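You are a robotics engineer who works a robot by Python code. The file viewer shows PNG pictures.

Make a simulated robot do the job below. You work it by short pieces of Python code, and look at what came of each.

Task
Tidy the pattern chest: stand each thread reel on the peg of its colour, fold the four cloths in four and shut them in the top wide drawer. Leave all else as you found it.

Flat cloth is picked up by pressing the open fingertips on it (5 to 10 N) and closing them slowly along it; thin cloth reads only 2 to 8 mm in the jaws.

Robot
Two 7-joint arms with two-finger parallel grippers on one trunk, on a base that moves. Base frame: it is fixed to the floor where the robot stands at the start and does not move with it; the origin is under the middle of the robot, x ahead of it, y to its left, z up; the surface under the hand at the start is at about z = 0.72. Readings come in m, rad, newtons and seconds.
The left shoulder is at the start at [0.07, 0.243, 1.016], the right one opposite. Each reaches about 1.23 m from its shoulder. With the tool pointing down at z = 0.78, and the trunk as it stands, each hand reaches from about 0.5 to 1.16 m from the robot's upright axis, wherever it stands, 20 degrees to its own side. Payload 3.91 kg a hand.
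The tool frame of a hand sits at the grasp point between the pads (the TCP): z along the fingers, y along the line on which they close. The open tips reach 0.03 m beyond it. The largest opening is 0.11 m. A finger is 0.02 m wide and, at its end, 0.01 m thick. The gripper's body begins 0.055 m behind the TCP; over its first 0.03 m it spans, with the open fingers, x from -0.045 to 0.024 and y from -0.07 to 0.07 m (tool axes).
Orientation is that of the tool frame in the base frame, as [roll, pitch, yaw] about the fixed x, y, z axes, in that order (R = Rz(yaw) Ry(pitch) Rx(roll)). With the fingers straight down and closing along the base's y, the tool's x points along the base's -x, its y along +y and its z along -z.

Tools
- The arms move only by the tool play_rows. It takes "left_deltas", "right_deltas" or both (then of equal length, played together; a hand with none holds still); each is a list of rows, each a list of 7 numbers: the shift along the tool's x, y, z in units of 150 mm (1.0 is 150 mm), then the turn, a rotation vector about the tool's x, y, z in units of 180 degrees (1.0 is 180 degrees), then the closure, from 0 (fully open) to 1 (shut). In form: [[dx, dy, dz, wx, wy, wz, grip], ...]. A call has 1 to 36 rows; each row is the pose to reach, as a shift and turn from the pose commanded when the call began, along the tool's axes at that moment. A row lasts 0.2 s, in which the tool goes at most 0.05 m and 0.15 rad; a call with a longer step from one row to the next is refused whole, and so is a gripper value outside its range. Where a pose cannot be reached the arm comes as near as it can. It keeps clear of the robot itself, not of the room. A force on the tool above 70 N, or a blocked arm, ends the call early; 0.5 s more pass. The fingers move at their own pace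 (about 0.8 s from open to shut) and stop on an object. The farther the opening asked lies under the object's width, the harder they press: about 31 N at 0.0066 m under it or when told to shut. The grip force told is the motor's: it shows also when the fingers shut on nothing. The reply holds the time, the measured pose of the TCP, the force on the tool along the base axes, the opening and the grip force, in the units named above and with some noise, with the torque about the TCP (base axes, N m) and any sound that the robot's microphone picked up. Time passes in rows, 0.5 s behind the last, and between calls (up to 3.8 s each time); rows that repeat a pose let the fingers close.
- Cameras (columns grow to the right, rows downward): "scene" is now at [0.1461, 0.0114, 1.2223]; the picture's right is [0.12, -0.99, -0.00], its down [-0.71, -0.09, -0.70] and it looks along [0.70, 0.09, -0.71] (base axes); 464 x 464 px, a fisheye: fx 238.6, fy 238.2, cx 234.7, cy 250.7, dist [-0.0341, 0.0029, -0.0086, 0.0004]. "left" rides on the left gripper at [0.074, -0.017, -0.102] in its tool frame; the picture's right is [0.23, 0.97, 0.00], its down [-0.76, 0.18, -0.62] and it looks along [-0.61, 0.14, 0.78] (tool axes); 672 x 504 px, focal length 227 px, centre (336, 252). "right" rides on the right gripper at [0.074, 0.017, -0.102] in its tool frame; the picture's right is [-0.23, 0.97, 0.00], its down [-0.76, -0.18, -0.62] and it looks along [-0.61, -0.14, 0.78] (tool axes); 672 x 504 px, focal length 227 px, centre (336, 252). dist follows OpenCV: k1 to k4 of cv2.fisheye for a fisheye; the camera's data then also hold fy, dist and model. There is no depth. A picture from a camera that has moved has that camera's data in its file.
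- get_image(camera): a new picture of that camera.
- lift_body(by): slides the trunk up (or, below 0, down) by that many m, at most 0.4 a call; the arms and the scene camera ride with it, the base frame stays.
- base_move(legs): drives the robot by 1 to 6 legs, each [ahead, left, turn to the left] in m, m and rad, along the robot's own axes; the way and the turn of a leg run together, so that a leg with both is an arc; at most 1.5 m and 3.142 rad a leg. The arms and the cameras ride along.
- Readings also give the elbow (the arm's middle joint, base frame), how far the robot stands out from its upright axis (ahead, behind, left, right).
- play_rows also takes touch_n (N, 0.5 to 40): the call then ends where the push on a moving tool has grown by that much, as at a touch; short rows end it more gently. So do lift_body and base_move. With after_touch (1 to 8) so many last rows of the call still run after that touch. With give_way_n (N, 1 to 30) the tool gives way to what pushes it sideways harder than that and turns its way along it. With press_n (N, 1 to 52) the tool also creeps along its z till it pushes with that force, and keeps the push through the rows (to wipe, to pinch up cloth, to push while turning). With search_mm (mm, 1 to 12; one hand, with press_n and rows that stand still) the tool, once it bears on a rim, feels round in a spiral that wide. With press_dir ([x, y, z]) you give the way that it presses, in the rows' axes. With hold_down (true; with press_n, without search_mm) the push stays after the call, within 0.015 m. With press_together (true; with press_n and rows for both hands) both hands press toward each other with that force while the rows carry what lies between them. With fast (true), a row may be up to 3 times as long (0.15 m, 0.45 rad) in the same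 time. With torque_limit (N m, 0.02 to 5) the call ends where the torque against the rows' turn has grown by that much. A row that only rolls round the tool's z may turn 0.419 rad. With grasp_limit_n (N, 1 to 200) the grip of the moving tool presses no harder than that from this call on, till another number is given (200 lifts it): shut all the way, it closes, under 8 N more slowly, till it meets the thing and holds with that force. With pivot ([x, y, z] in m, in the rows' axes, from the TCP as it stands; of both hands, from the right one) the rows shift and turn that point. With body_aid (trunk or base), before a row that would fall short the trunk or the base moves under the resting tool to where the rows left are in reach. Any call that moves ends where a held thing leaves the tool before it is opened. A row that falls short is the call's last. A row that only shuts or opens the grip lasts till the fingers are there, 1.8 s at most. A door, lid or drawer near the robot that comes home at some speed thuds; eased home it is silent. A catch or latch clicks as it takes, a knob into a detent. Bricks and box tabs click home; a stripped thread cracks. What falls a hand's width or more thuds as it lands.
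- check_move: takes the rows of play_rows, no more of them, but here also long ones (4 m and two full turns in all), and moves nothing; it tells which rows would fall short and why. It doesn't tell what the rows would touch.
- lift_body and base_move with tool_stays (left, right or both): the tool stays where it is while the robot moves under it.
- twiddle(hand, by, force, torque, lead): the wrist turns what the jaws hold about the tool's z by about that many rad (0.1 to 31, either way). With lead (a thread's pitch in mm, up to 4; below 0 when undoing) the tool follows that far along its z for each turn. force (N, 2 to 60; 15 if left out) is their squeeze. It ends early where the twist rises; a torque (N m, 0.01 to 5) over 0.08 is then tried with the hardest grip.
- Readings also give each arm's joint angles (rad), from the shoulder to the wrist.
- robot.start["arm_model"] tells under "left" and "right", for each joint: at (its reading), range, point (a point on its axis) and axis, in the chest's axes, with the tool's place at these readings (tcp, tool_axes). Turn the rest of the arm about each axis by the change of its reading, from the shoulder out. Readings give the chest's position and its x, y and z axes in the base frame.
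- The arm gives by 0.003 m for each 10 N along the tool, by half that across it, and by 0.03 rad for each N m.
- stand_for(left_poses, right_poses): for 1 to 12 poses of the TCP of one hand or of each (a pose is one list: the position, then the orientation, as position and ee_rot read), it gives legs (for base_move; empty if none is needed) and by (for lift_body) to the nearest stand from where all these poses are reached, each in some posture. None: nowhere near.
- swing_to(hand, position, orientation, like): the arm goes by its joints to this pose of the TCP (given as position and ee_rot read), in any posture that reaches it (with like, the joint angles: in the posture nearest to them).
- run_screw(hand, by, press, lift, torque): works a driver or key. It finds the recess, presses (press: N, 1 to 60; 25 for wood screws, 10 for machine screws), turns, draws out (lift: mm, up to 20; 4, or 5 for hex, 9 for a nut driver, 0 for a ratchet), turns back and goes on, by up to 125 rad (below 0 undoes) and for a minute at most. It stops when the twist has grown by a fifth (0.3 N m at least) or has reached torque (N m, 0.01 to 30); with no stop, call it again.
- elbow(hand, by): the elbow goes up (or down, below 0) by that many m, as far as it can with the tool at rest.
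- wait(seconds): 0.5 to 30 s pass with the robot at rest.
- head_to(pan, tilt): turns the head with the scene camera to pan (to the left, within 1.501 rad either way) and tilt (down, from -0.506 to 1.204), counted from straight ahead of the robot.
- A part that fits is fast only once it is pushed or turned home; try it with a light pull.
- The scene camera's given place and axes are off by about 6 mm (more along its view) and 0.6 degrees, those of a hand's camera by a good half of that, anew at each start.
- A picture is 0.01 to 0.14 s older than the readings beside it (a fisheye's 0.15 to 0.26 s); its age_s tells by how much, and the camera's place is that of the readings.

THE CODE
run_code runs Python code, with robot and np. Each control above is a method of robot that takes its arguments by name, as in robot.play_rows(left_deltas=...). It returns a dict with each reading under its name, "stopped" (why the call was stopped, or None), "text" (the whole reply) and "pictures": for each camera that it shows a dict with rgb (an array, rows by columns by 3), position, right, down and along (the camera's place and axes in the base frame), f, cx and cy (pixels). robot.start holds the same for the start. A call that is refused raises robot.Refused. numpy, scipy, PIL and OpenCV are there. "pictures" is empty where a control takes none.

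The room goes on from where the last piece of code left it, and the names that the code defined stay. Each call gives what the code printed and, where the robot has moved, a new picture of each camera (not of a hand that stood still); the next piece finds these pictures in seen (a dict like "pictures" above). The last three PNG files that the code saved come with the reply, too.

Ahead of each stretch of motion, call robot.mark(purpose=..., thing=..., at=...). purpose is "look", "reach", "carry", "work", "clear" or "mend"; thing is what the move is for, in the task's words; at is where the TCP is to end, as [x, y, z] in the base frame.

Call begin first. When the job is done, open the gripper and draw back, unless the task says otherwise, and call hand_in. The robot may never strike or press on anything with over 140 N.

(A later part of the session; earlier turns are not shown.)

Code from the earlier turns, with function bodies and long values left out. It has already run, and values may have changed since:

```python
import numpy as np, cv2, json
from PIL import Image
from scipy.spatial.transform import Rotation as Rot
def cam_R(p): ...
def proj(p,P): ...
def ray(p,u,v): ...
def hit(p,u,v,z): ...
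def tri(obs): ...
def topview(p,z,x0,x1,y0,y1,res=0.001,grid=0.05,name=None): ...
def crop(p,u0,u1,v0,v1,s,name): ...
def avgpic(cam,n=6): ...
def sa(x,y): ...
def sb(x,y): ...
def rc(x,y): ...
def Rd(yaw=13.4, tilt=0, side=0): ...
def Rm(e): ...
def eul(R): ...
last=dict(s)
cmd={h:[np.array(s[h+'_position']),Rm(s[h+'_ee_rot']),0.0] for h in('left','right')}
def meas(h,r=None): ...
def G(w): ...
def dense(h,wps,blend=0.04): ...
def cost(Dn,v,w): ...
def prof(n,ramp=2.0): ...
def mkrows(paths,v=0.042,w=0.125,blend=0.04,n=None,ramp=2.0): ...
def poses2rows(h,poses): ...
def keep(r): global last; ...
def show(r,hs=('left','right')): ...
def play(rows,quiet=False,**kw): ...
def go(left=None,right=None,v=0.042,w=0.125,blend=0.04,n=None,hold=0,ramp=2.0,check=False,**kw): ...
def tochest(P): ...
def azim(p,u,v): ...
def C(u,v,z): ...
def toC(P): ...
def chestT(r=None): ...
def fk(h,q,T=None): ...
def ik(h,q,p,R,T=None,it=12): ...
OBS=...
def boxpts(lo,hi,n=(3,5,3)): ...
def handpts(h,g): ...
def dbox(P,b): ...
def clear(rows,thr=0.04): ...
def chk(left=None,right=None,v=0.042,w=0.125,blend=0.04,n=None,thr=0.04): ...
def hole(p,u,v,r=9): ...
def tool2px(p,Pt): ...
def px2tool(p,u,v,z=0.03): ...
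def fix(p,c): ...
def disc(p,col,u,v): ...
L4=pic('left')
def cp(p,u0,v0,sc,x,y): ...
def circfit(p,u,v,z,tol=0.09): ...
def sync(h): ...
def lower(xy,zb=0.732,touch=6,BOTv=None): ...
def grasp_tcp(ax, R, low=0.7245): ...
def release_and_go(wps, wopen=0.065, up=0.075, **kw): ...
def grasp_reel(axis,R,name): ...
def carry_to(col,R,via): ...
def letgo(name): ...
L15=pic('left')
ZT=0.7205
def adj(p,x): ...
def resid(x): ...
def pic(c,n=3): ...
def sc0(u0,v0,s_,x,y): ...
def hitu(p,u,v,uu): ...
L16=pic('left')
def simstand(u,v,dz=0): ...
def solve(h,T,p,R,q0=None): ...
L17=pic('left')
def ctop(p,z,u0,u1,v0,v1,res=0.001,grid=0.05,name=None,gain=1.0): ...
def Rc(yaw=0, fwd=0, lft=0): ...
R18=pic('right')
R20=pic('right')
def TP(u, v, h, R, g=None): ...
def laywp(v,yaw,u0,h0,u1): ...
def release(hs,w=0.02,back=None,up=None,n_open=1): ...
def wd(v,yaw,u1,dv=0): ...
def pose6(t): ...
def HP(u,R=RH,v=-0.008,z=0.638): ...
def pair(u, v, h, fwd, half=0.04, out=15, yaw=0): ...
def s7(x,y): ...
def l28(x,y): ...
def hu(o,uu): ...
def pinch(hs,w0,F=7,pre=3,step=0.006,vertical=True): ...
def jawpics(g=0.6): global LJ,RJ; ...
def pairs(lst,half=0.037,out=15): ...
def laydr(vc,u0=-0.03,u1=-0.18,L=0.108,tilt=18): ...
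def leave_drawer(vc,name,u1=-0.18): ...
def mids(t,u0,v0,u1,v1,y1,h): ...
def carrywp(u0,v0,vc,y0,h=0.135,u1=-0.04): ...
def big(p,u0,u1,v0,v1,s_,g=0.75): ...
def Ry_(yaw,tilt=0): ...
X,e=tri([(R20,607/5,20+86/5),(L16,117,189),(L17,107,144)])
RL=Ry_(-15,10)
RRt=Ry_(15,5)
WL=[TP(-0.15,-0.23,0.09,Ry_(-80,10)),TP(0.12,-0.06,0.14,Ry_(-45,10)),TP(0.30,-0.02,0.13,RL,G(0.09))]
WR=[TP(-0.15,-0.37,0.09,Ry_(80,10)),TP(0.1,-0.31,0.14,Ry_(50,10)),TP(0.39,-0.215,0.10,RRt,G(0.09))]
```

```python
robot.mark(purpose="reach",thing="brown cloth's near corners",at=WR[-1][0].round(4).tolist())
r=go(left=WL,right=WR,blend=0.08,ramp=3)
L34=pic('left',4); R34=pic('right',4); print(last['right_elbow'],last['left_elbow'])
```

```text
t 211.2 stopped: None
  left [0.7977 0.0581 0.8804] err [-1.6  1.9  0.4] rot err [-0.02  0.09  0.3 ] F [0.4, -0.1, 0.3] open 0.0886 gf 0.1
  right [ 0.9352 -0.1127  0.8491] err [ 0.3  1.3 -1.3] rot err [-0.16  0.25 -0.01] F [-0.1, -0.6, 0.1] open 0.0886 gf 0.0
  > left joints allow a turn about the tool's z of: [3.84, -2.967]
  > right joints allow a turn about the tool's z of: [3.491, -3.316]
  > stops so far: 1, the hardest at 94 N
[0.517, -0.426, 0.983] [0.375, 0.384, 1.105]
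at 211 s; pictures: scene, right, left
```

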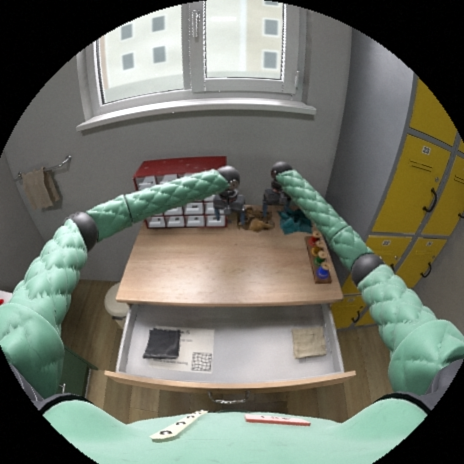

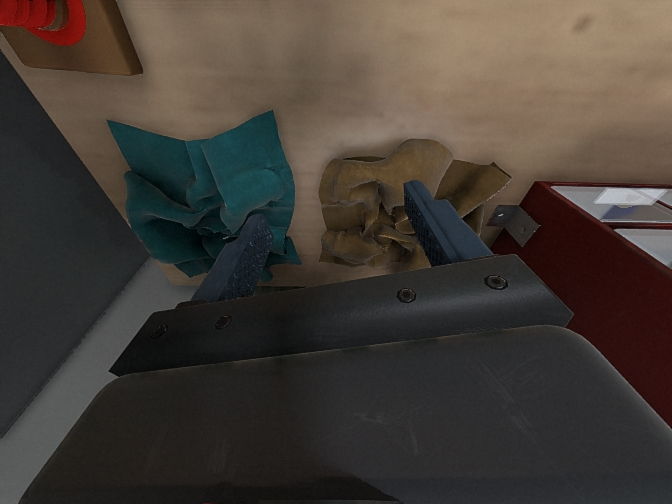

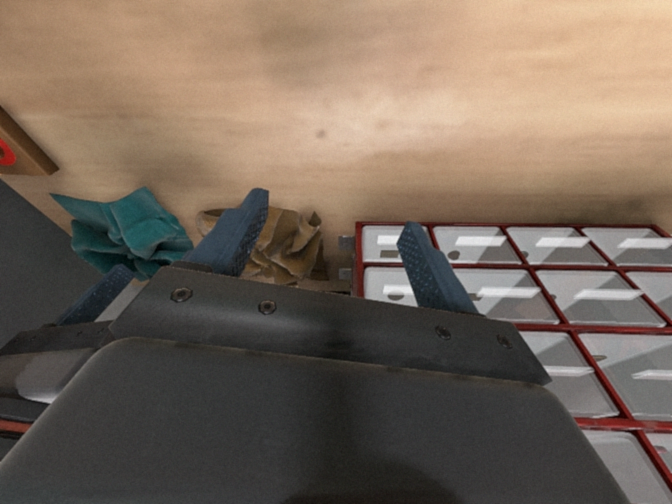

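```python
def upright(p,u0,u1,v0,v1,s_,g=0.6): return big(p,u0,u1,v0,v1,s_,g)[::-1,::-1]
Image.fromarray(upright(R34,300,530,125,290,6,0.55)).save('a.png')
Image.fromarray(np.vstack([upright(L34,185,345,190,300,7,0.6),upright(L15,410,570,250,340,7,0.6)])).save('b.png')
Image.fromarray(np.vstack([upright(L4,400,500,240,330,9,0.6),upright(L16,270,400,225,305,7,0.6)[:,:900]])).save('c.png')
```

```text
at 211 s; pictures: a.png, b.png, c.png
```

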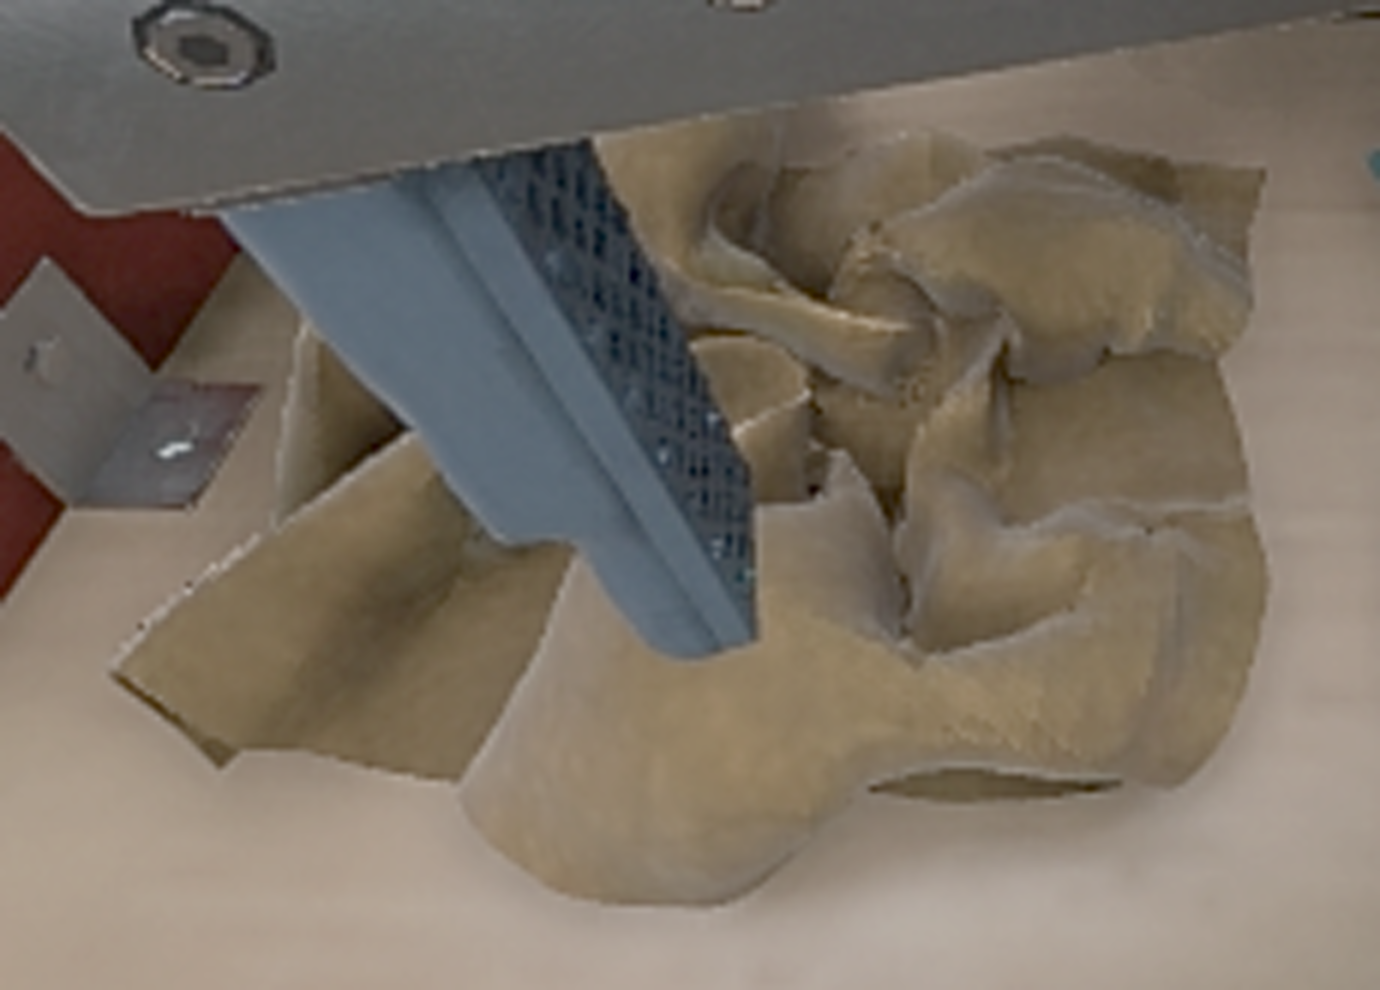

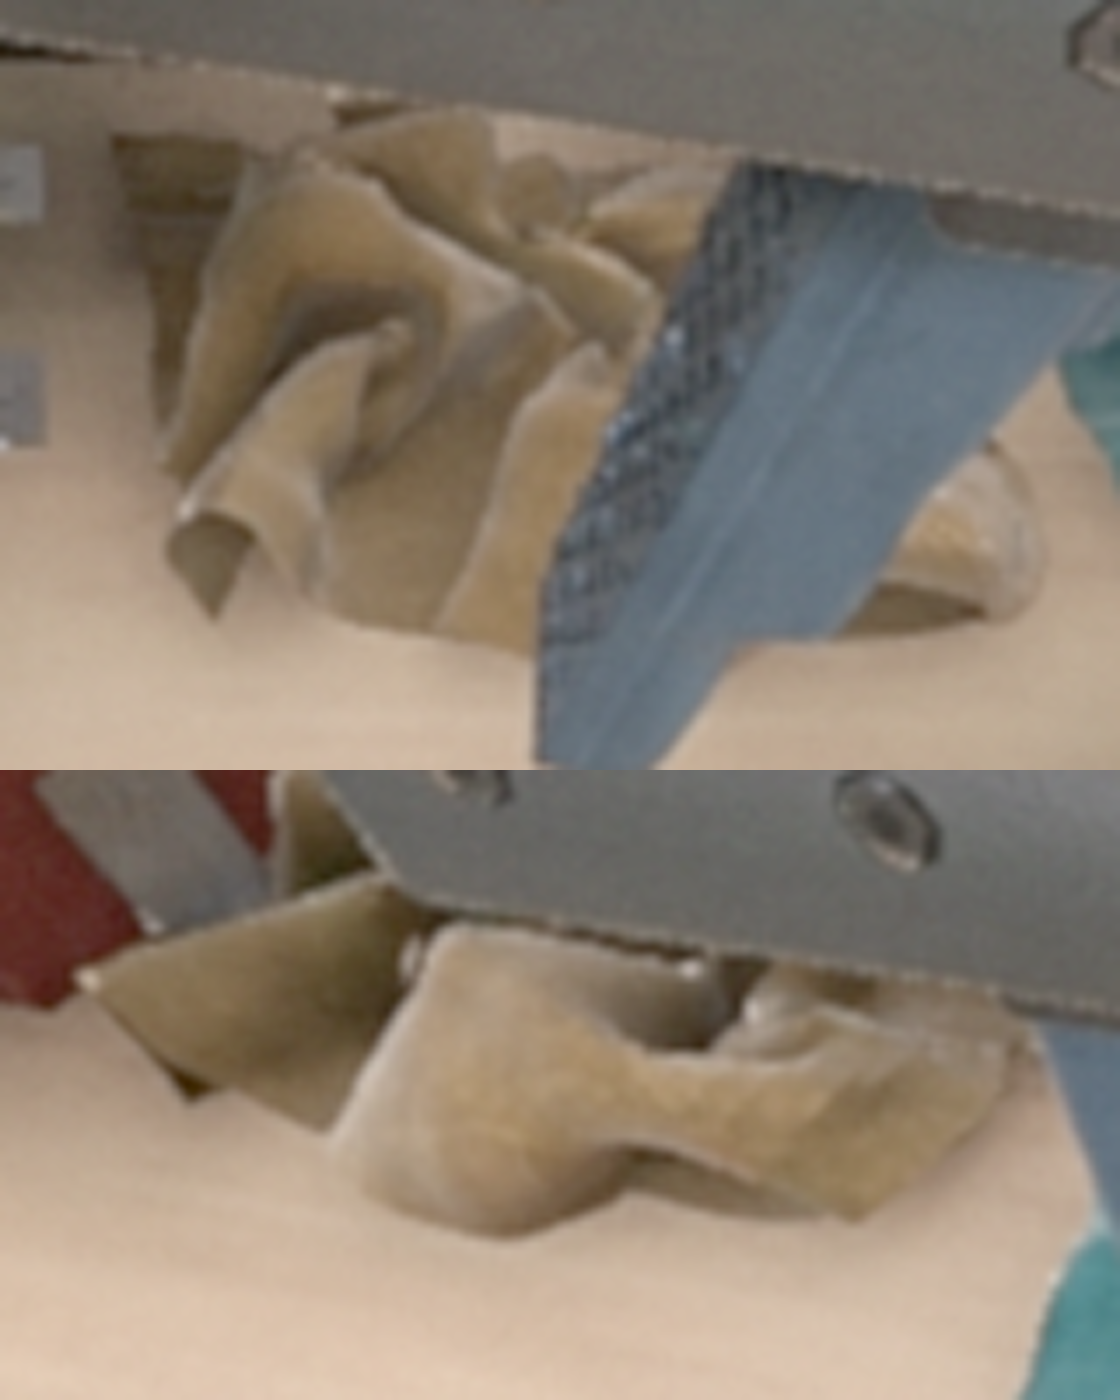

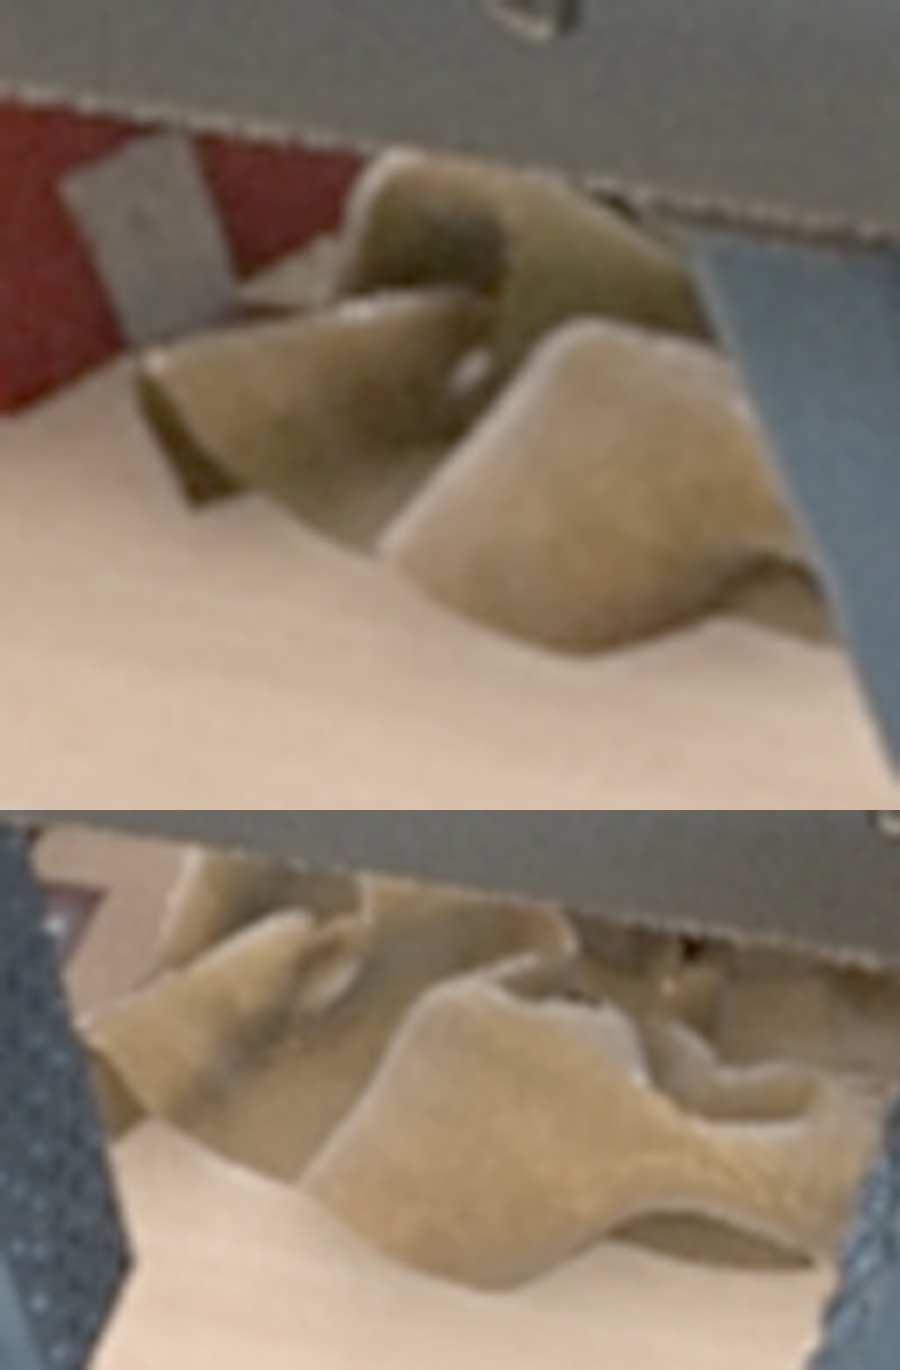

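```python
def uf(p,u1,v1,s_,x,y): return (p,u1-(x+.5)/s_-.5,v1-(y+.5)/s_-.5)
for nm,o in dict(tip=[uf(L34,345,300,7,215,617),uf(R34,530,290,6,222,768),uf(L15,570,340,7,190,1100-770)],
                 top=[uf(L34,345,300,7,190,512),uf(R34,530,290,6,112,670),uf(L15,570,340,7,80,978-770)],
                 apex=[uf(L34,345,300,7,395,325),uf(L4,500,330,9,470,290)]).items():
    X,e=tri(o); print(nm,toC(X).round(4),e)
print('right foot of tube',toC(hit(*uf(L34,345,300,7,325,610),0.723)).round(3),'far-left corner',toC(hit(*uf(L34,345,300,7,112,137),0.7225)).round(3))
print('cabinet corner',toC(hit(R34,536,182,ZT)).round(3),toC(hit(L34,355,222,ZT)).round(3))
OBS['cab']=([0.411,-0.003,0.7],[0.6,0.42,1.06]); OBS['cabhandles']=([0.396,0.015,0.75],[0.42,0.40,1.04])
```

```text
tip [ 0.3926 -0.0571  0.7237] [[0.2, 0.4], [-1.9, 1.2], [1.4, -0.7]]
top [ 0.3969 -0.0504  0.7499] [[-0.0, 0.8], [-0.8, 1.0], [0.8, -1.1]]
apex [ 0.4376 -0.0948  0.7563] [[0.3, -1.5], [-0.5, 1.2]]
right foot of tube [ 0.394 -0.079  0.723] far-left corner [ 0.554 -0.047  0.722]
cabinet corner [0.413 0.005 0.72 ] [ 0.413 -0.001  0.72 ]
at 211 s; pictures: none, as the robot has not moved
```

```python
sync('left'); sync('right')
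RT=Ry_(5,40)
pre=TP(0.385,-0.071,0.055,RT,G(0.055)); fin=TP(0.415,-0.068,0.010,RT)
WL=[TP(0.2,0.12,0.14,Ry_(-50,10)),TP(0.17,0.17,0.14,Ry_(-75,10),G(0.03))]
WR=[TP(0.36,-0.17,0.10,Ry_(10,22)),pre]
chk(left=WL,right=WR+[fin],thr=0.05,blend=0.03)
```

```text
11 rows: every row is in reach
   left end q [ 1.24  0.83 -1.47  1.79  1.38 -1.31 -0.36] elbow [0.222 0.548 1.135]
   right end q [ 0.76  0.22 -0.82  1.22  0.27 -1.06  0.64] elbow [ 0.454 -0.377  0.889]
  close: {('right', 'body', 'cab'): (0.022, 10), ('right', 'body', 'chest'): (0.033, 10), ('right', 'body', 'cabhandles'): (0.017, 10), ('right', 'fing', 'cab'): (0.025, 10), ('right', 'fing', 'chest'): (0.003, 10), ('right', 'fing', 'cabhandles'): (0.044, 9)}
at 211 s; pictures: scene
```

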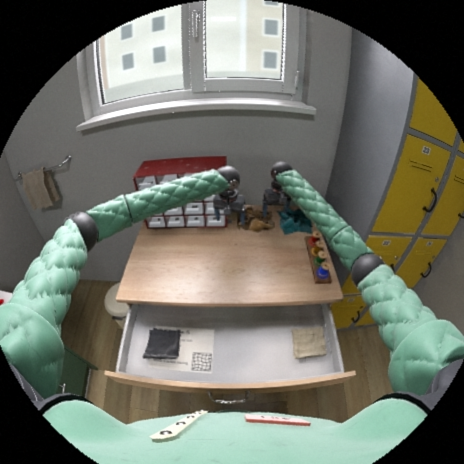

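```python
robot.mark(purpose="reach",thing="brown cloth's near left corner",at=fin[0].round(4).tolist())
r=go(left=WL,right=WR,blend=0.04,v=0.03,ramp=3)
R35=pic('right',3)
im=big(R35,220,450,110,300,5,0.6).copy()
Rf=fin[1]
for sg in(1,-1):
    q=proj(R35,np.array([fin[0]+Rf@[x,sg*0.0275,z] for x,z in((0.01,0.0),(0.01,0.03),(-0.01,0.03),(-0.01,0.0))]))
    cv2.polylines(im,[((q-[220,110]+.5)*5).astype(np.int32)],False,(255,0,0),1)
Image.fromarray(im[::-1,::-1]).save('a.png')
```

```text
t 215.0 stopped: None
  left [0.6318 0.2155 0.8902] err [0.3 0.1 0.2] rot err [ 0.13 -0.29  0.03] F [0.4, -0.1, 0.6] open 0.0298 gf 0.0
  right [0.88   0.0199 0.799 ] err [-0.7 -0.2  0.5] rot err [-0.12 -0.15  0.18] F [-0.4, -0.2, -0.4] open 0.0558 gf 0.2
  > left joints allow a turn about the tool's z of: [2.618, -3.316]
  > right joints allow a turn about the tool's z of: [2.269, -4.887]
  > stops so far: 1, the hardest at 94 N
at 215 s; pictures: scene, right, left, a.png
```

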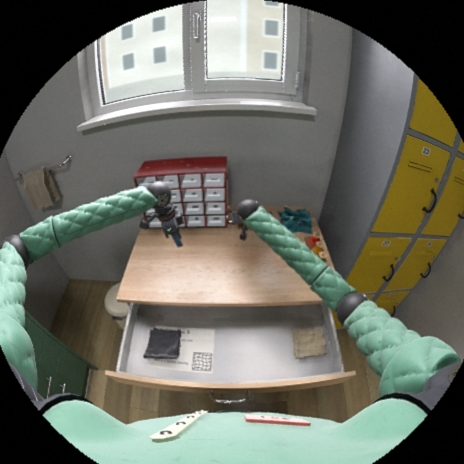

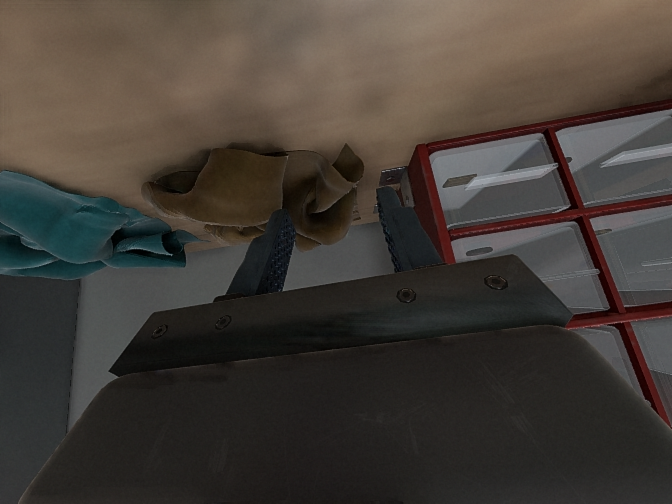

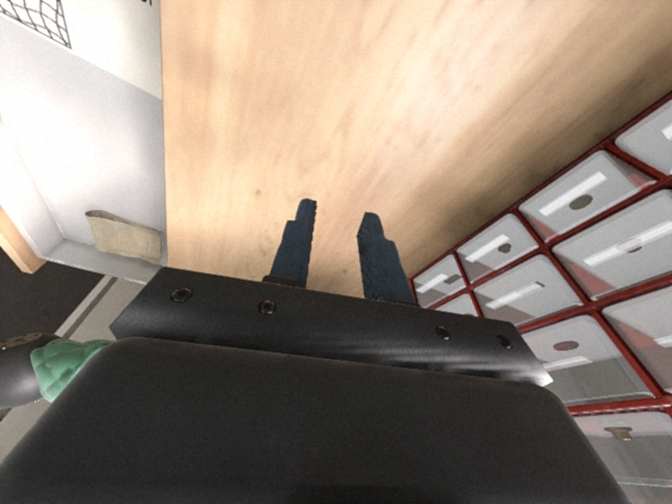

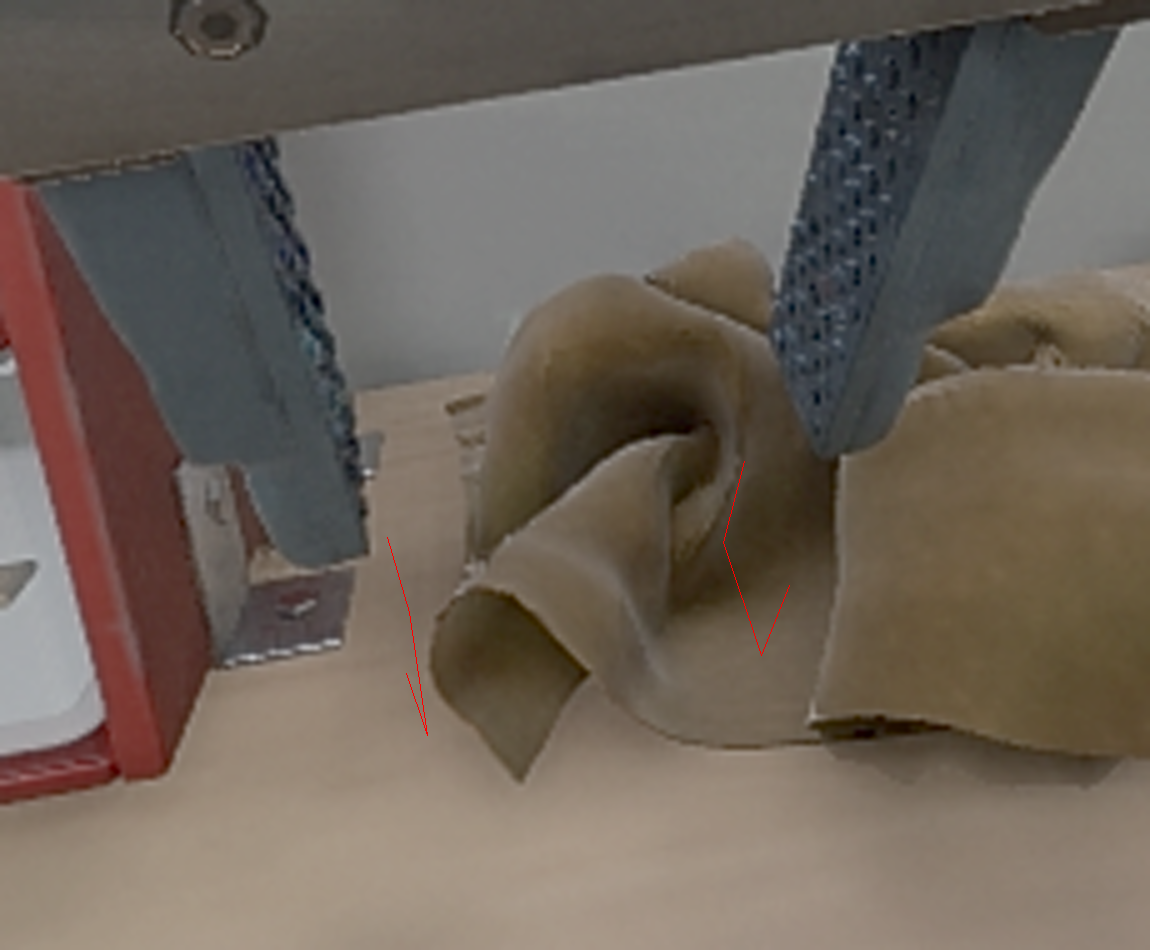

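```python
sync('right')
fin=TP(0.414,-0.064,0.010,RT)
r=go(right=[TP(0.397,-0.065,0.032,RT),fin],v=0.01,touch_n=5,blend=0.01)
r=play({'right':np.array([np.r_[np.zeros(6),g] for g in (G(0.04),G(0.025),1.0,1.0)])})
R36=pic('right',2); Image.fromarray(upright(R36,220,450,110,300,5,0.6)).save('a.png')
```

```text
t 217.8 stopped: None
  right [0.9068 0.0341 0.7533] err [-0.5  0.5 -0.2] rot err [-0.12 -0.15  0.18] F [-0.3, -0.2, -0.1] open 0.0558 gf 0.1
  > right joints allow a turn about the tool's z of: [2.269, -4.712]
  > stops so far: 1, the hardest at 94 N
t 219.3 stopped: None
  right [0.9069 0.0332 0.753 ] err [-0.4 -0.4 -0.5] rot err [0.19 0.19 0.12] F [-0.5, -0.4, -0.3] open 0.0022 gf 30.8
  > right joints allow a turn about the tool's z of: [2.269, -4.712]
  > stops so far: 1, the hardest at 94 N
at 219 s; pictures: scene, right, a.png
```

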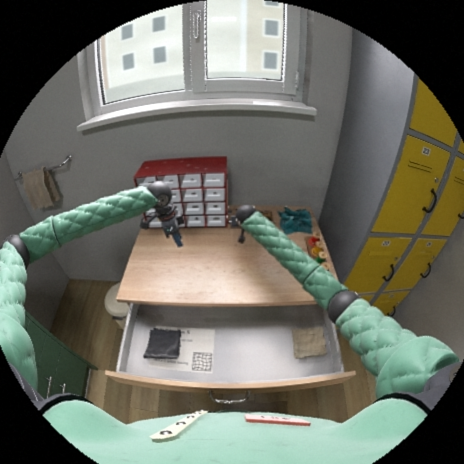

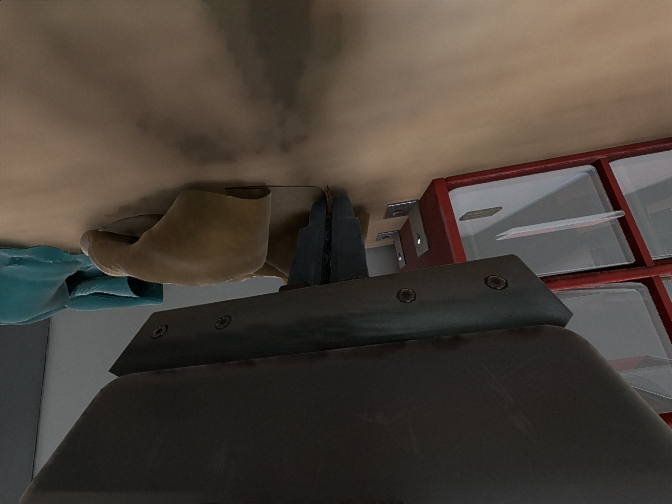

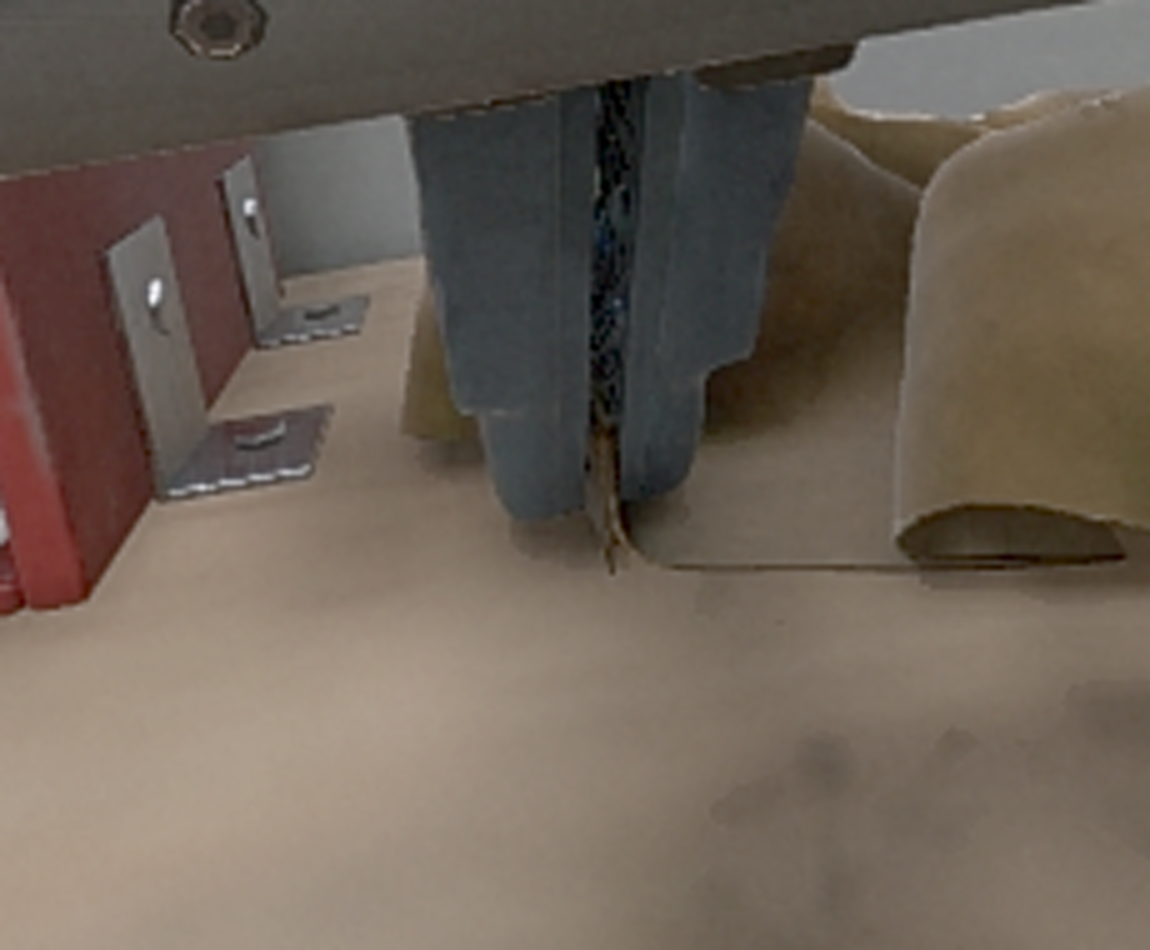

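```python
sync('right')
WR=[TP(0.37,-0.068,0.04,RT),TP(0.25,-0.10,0.045,Ry_(12,32)),TP(0.06,-0.18,0.04,Ry_(25,25))]
chk(right=WR,thr=0.04)
robot.mark(purpose="work",thing="brown cloth: draw out by a corner to spread it",at=WR[-1][0].round(4).tolist())
r=go(right=WR,v=0.02,ramp=3)
S9=pic('scene',6); L37=pic('left',4); R37=pic('right',3)
a=ctop(S9,0.7225,0.0,0.6,-0.35,0.1,0.0007,gain=1.2); b=ctop(L37,0.7225,0.0,0.6,-0.35,0.1,0.0007,gain=1.2)
Image.fromarray(np.hstack([a,b])).save('a.png')
```

```text
11 rows: every row is in reach
   right end q [ 0.4   0.72 -0.79  2.09  0.6  -1.39  0.5 ] elbow [ 0.319 -0.658  0.883]
  close: {('right', 'body', 'cab'): (0.032, 0), ('right', 'body', 'chest'): (0.039, 0), ('right', 'body', 'cabhandles'): (0.021, 0), ('right', 'fing', 'chest'): (0.009, 0)}
t 224.7 stopped: None
  right [ 0.5973 -0.1613  0.7859] err [-0.8  1.8 -1.8] rot err [-0.11  0.01 -0.13] F [-0.1, -0.7, -0.5] open 0.0022 gf 31.0
  > right joints allow a turn about the tool's z of: [3.142, -4.538]
  > stops so far: 1, the hardest at 94 N
at 225 s; pictures: scene, right, a.png
```

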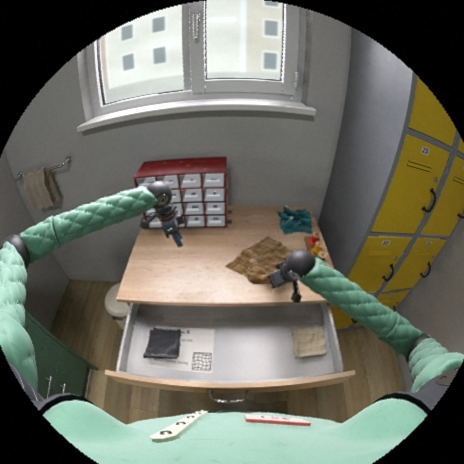

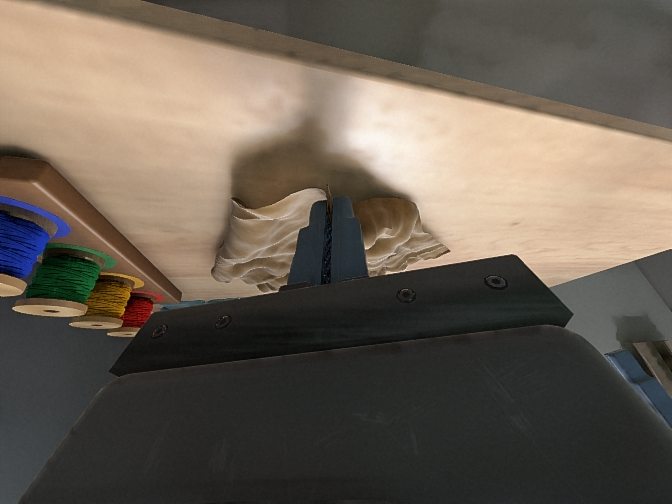

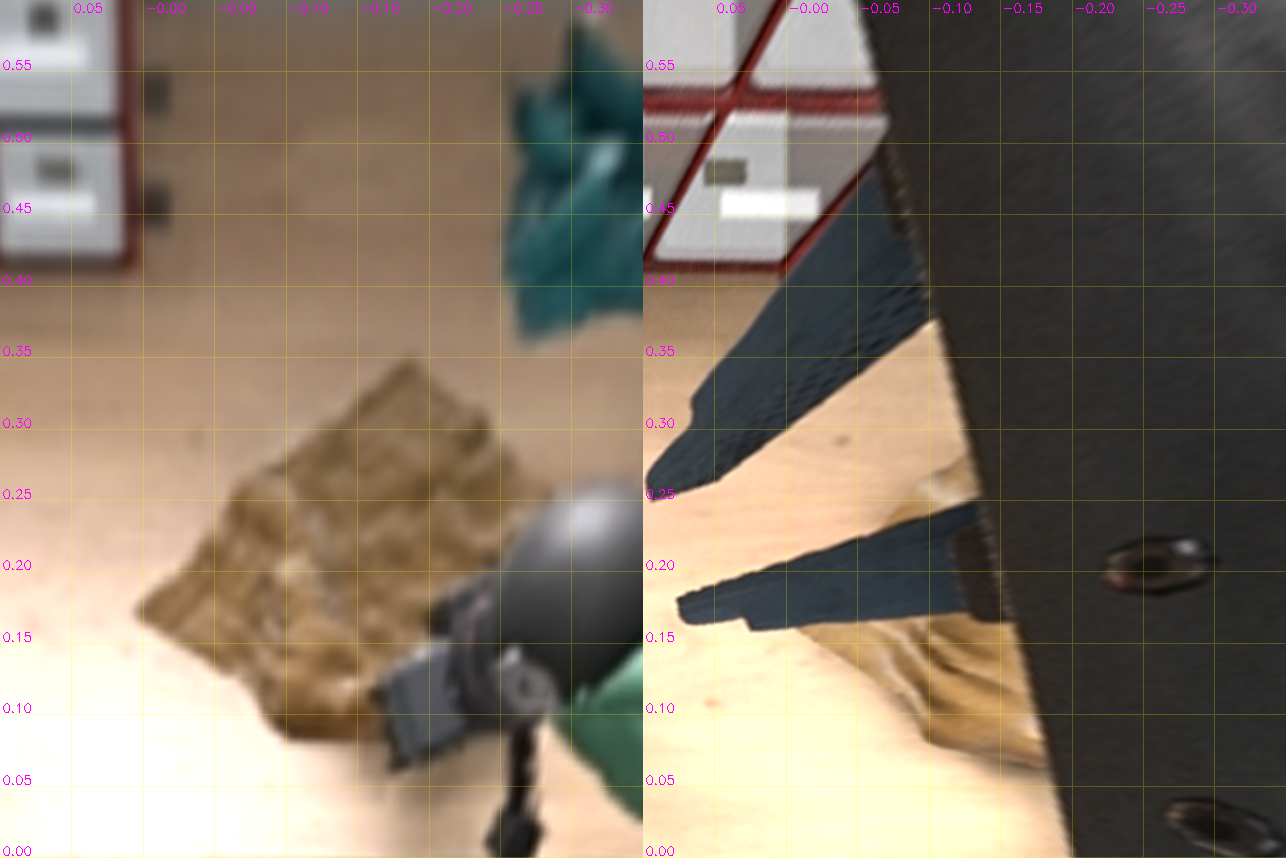

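```python
sync('left')
RL=Ry_(-82,0)
WL=[TP(0.174,-0.02,0.04,RL,G(0.028))]
chk(left=WL+[TP(0.174,-0.025,0.003,RL)],thr=0.05)
robot.mark(purpose="reach",thing="brown cloth's second corner",at=TP(0.174,-0.025,0.002,RL)[0].round(4).tolist())
r=go(left=[TP(0.172,0.05,0.09,RL)]+WL,v=0.03,ramp=3)
L38=pic('left',3)
_=ctop(L38,0.7225,0.05,0.38,-0.22,0.06,0.0003,grid=0.02,name='a.png')
```

```text
9 rows: every row is in reach
   left end q [ 1.18  0.41 -1.62  1.51  1.22 -1.35 -0.28] elbow [0.359 0.384 1.065]
  close: {('left', 'fing', 'chest'): (0.003, 8)}
t 228.1 stopped: None
  left [0.6815 0.0272 0.791 ] err [-0.4  0.3  0.5] rot err [0.1  0.06 0.1 ] F [0.2, -0.1, 0.6] open 0.0298 gf 0.0
  > left joints allow a turn about the tool's z of: [2.793, -3.84]
  > stops so far: 1, the hardest at 94 N
at 228 s; pictures: scene, left, a.png
```

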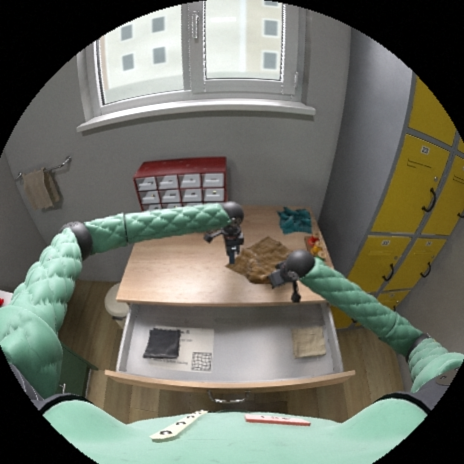

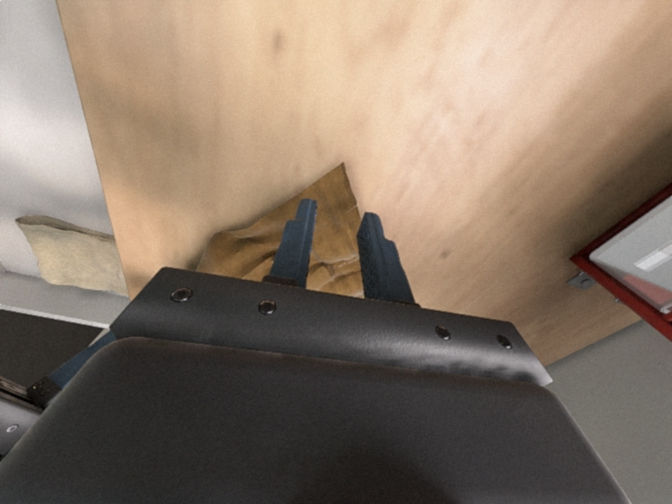

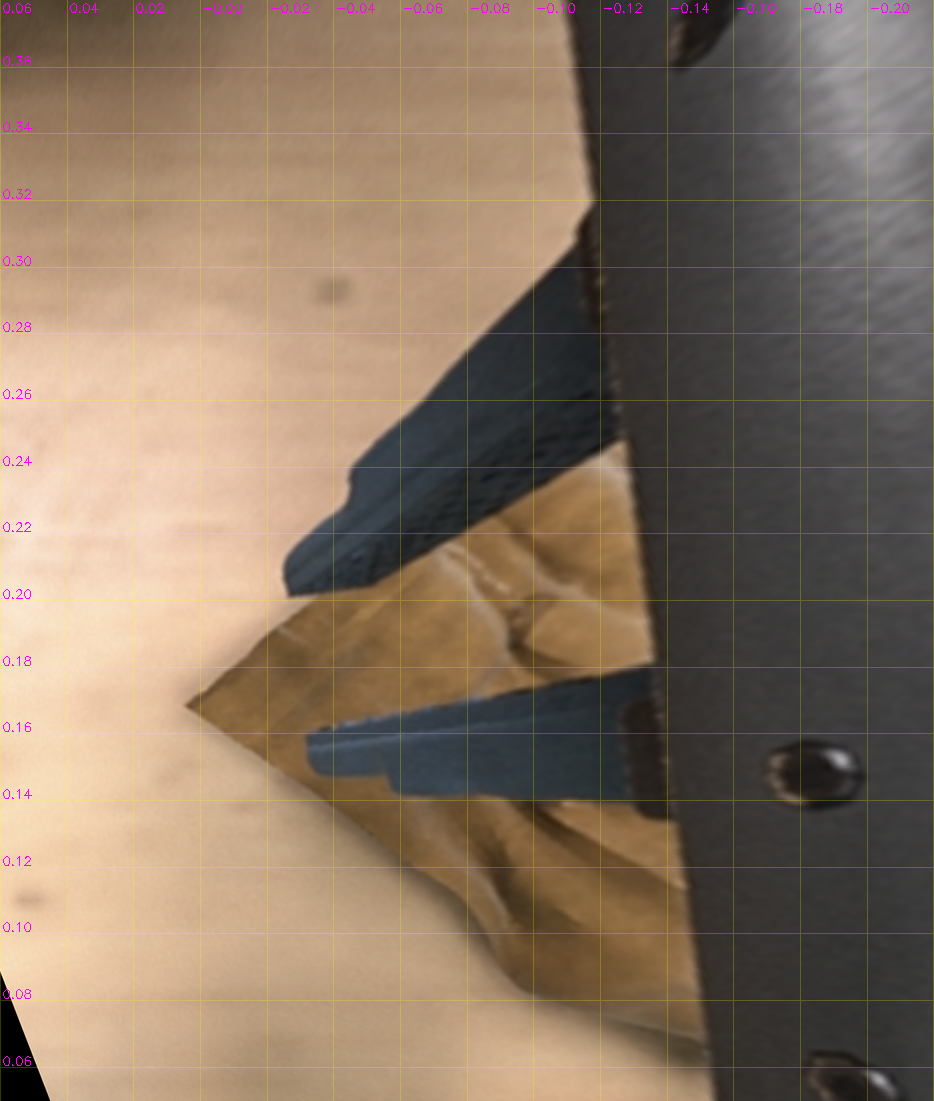

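```python
sync('left')
RL=Ry_(-86,0)
go(left=[TP(0.170,-0.028,0.006,RL)],v=0.014,quiet=True)
robot.mark(purpose="work",thing="brown cloth: pinch up its second corner",at=TP(0.170,-0.028,0.001,RL)[0].round(4).tolist())
r=pinch(['left'],0.03,F=7,step=0.005)
jawpics()
```

```text
t 232.0 stopped: None
  left [0.68   0.0181 0.7511] err [0. 0. 0.] rot err [ 0.06 -0.2  -0.2 ] F [1.3, 0.4, 8.7] open 0.0021 gf 31.1
  > left joints allow a turn about the tool's z of: [2.618, -4.189]
  > stops so far: 1, the hardest at 94 N
at 232 s; pictures: scene, left, jaws.png
```

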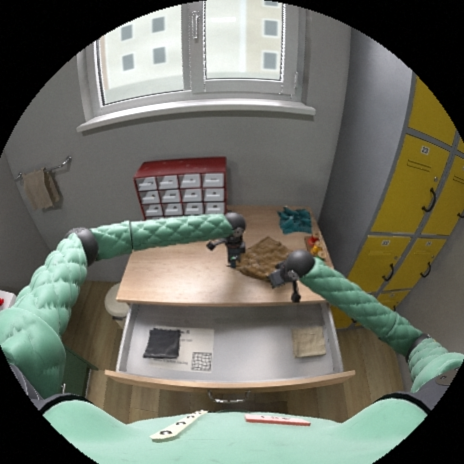

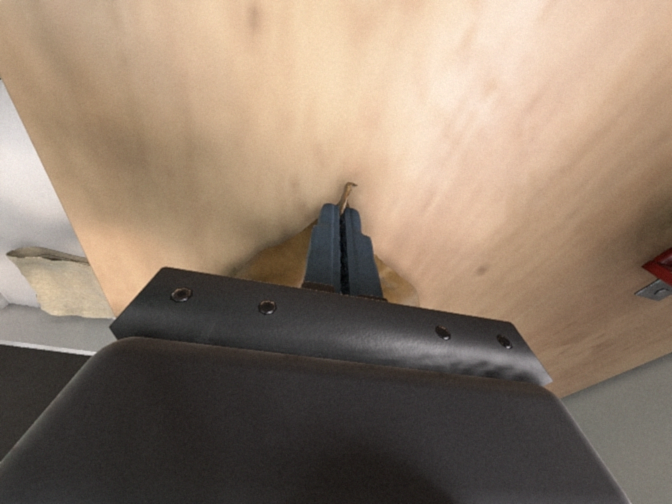

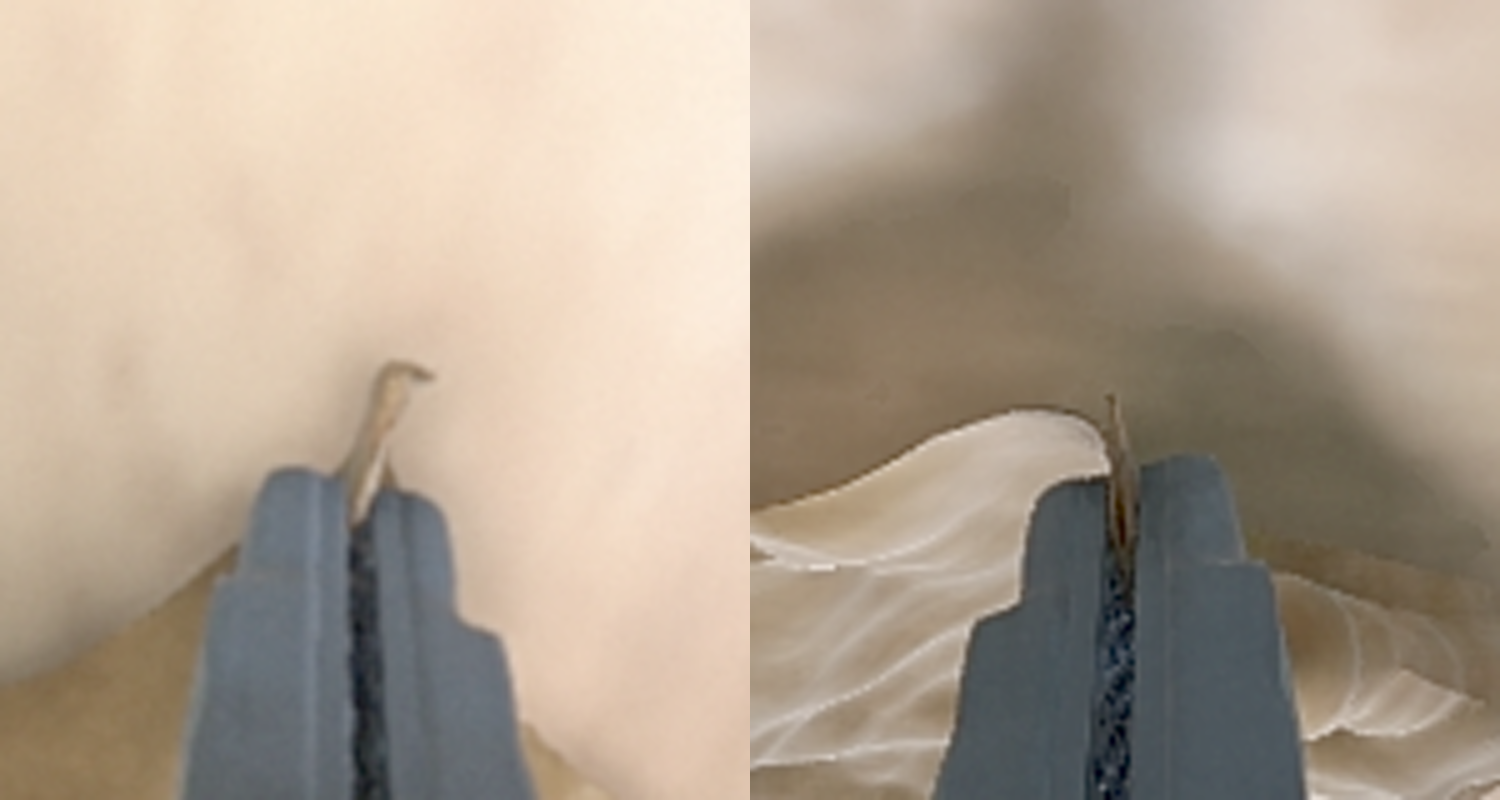

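```python
sync('left'); sync('right')
RLh=Ry_(-52,8); RRh=Ry_(58,15)
WL=[TP(0.175,-0.028,0.05,Ry_(-82,2)),TP(0.24,-0.03,0.19,Ry_(-62,6)),TP(0.30,-0.03,0.275,RLh)]
WR=[TP(0.075,-0.19,0.08,Ry_(30,23)),TP(0.20,-0.222,0.20,Ry_(50,17)),TP(0.30,-0.228,0.275,RRh)]
rows=mkrows({'left':WL,'right':WR},v=0.025)
def tips(h,rows):
    p0,R0_,_=cmd[h]; return np.array([p0+R0_@q[:3]*0.15+0.03*(R0_@Rot.from_rotvec(q[3:6]*np.pi).as_matrix())[:,2] for q in rows[h]])
def sync_rows(wl,wr,n,ramp=2.5,k=3):
    # both hands pass their k-th waypoints at the same time (spline over a common parameter)
    from scipy.interpolate import PchipInterpolator
    D={}
    for h,wp in(('left',wl),('right',wr)):
        p0,R0_,g0=cmd[h]; P=[np.r_[p0,0,0,0,g0]]; gl=g0
        for w in wp:
            gl=gl if len(w)<3 or w[2] is None else w[2]; P.append(np.r_[w[0],Rot.from_matrix(R0_.T@w[1]).as_rotvec(),gl])
        D[h]=np.array(P)
    d=np.maximum(*[np.maximum(np.linalg.norm(np.diff(D[h][:,:3],axis=0),axis=1),0.3*np.linalg.norm(np.diff(D[h][:,3:6],axis=0),axis=1)) for h in D])
    t=np.r_[0,np.cumsum(d)]/d.sum(); f,_=prof(n,ramp); rows={}
    for h in D:
        Q=PchipInterpolator(t,D[h])(np.clip(f,0,1)); p0,R0_,g0=cmd[h]
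        rows[h]=np.c_[(Q[:,:3]-p0)@R0_/0.15,Q[:,3:6]/np.pi,np.clip(Q[:,6],0,1)]
    return rows
def vet(rows,thr=0.05):
    t=robot.check_move(**{h+'_deltas':q.tolist() for h,q in rows.items()})['text']; print(t); clear(rows,thr)
    if len(rows)==2: print('  tip spacing',np.linalg.norm(tips('left',rows)-tips('right',rows),axis=1).round(3))
rows=sync_rows(WL,WR,17); vet(rows)
```

```text
every row is in reach
   left end q [ 1.39  0.39 -1.39  1.41  1.38 -1.52  0.08] elbow [0.396 0.381 1.178]
   right end q [ 1.02  0.58 -0.8   1.53  1.15 -1.7  -0.32] elbow [ 0.519 -0.55   1.039]
  close: {('left', 'body', 'cab'): (0.045, 16), ('left', 'fing', 'chest'): (0.005, 0), ('right', 'fing', 'chest'): (0.038, 0)}
  tip spacing [0.191 0.192 0.193 0.192 0.191 0.19  0.191 0.192 0.193 0.195 0.197 0.199
 0.199 0.199 0.198 0.198 0.198]
at 232 s; pictures: scene
```

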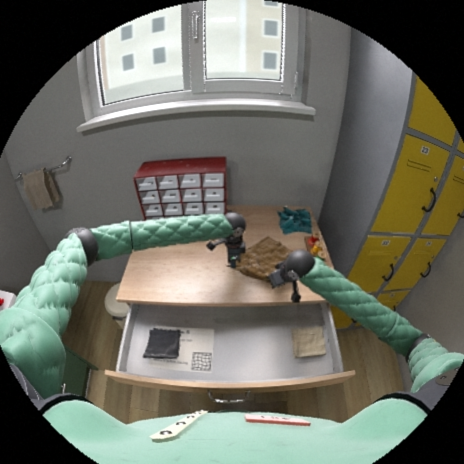

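```python
robot.mark(purpose="work",thing="brown cloth: hang it out by two corners",at=WL[-1][0].round(4).tolist())
r=play(rows)
S10=pic('scene',3); crop(S10,190,330,140,280,8,'a.png')
```

```text
t 235.9 stopped: None
  left [0.8049 0.0489 1.0215] err [ 1.4 -0.  -3.7] rot err [-0.31  0.22  0.07] F [0.5, -2.5, 0.3] open 0.0021 gf 31.6
  right [ 0.8505 -0.1535  1.026 ] err [0.3 0.1 1.5] rot err [ 0.   -0.21 -0.14] F [-0.8, 2.3, -0.2] open 0.0022 gf 31.3
  > left joints allow a turn about the tool's z of: [2.967, -2.967]
  > right joints allow a turn about the tool's z of: [3.491, -2.618]
  > stops so far: 1, the hardest at 94 N
at 237 s; pictures: scene, right, left, a.png
```

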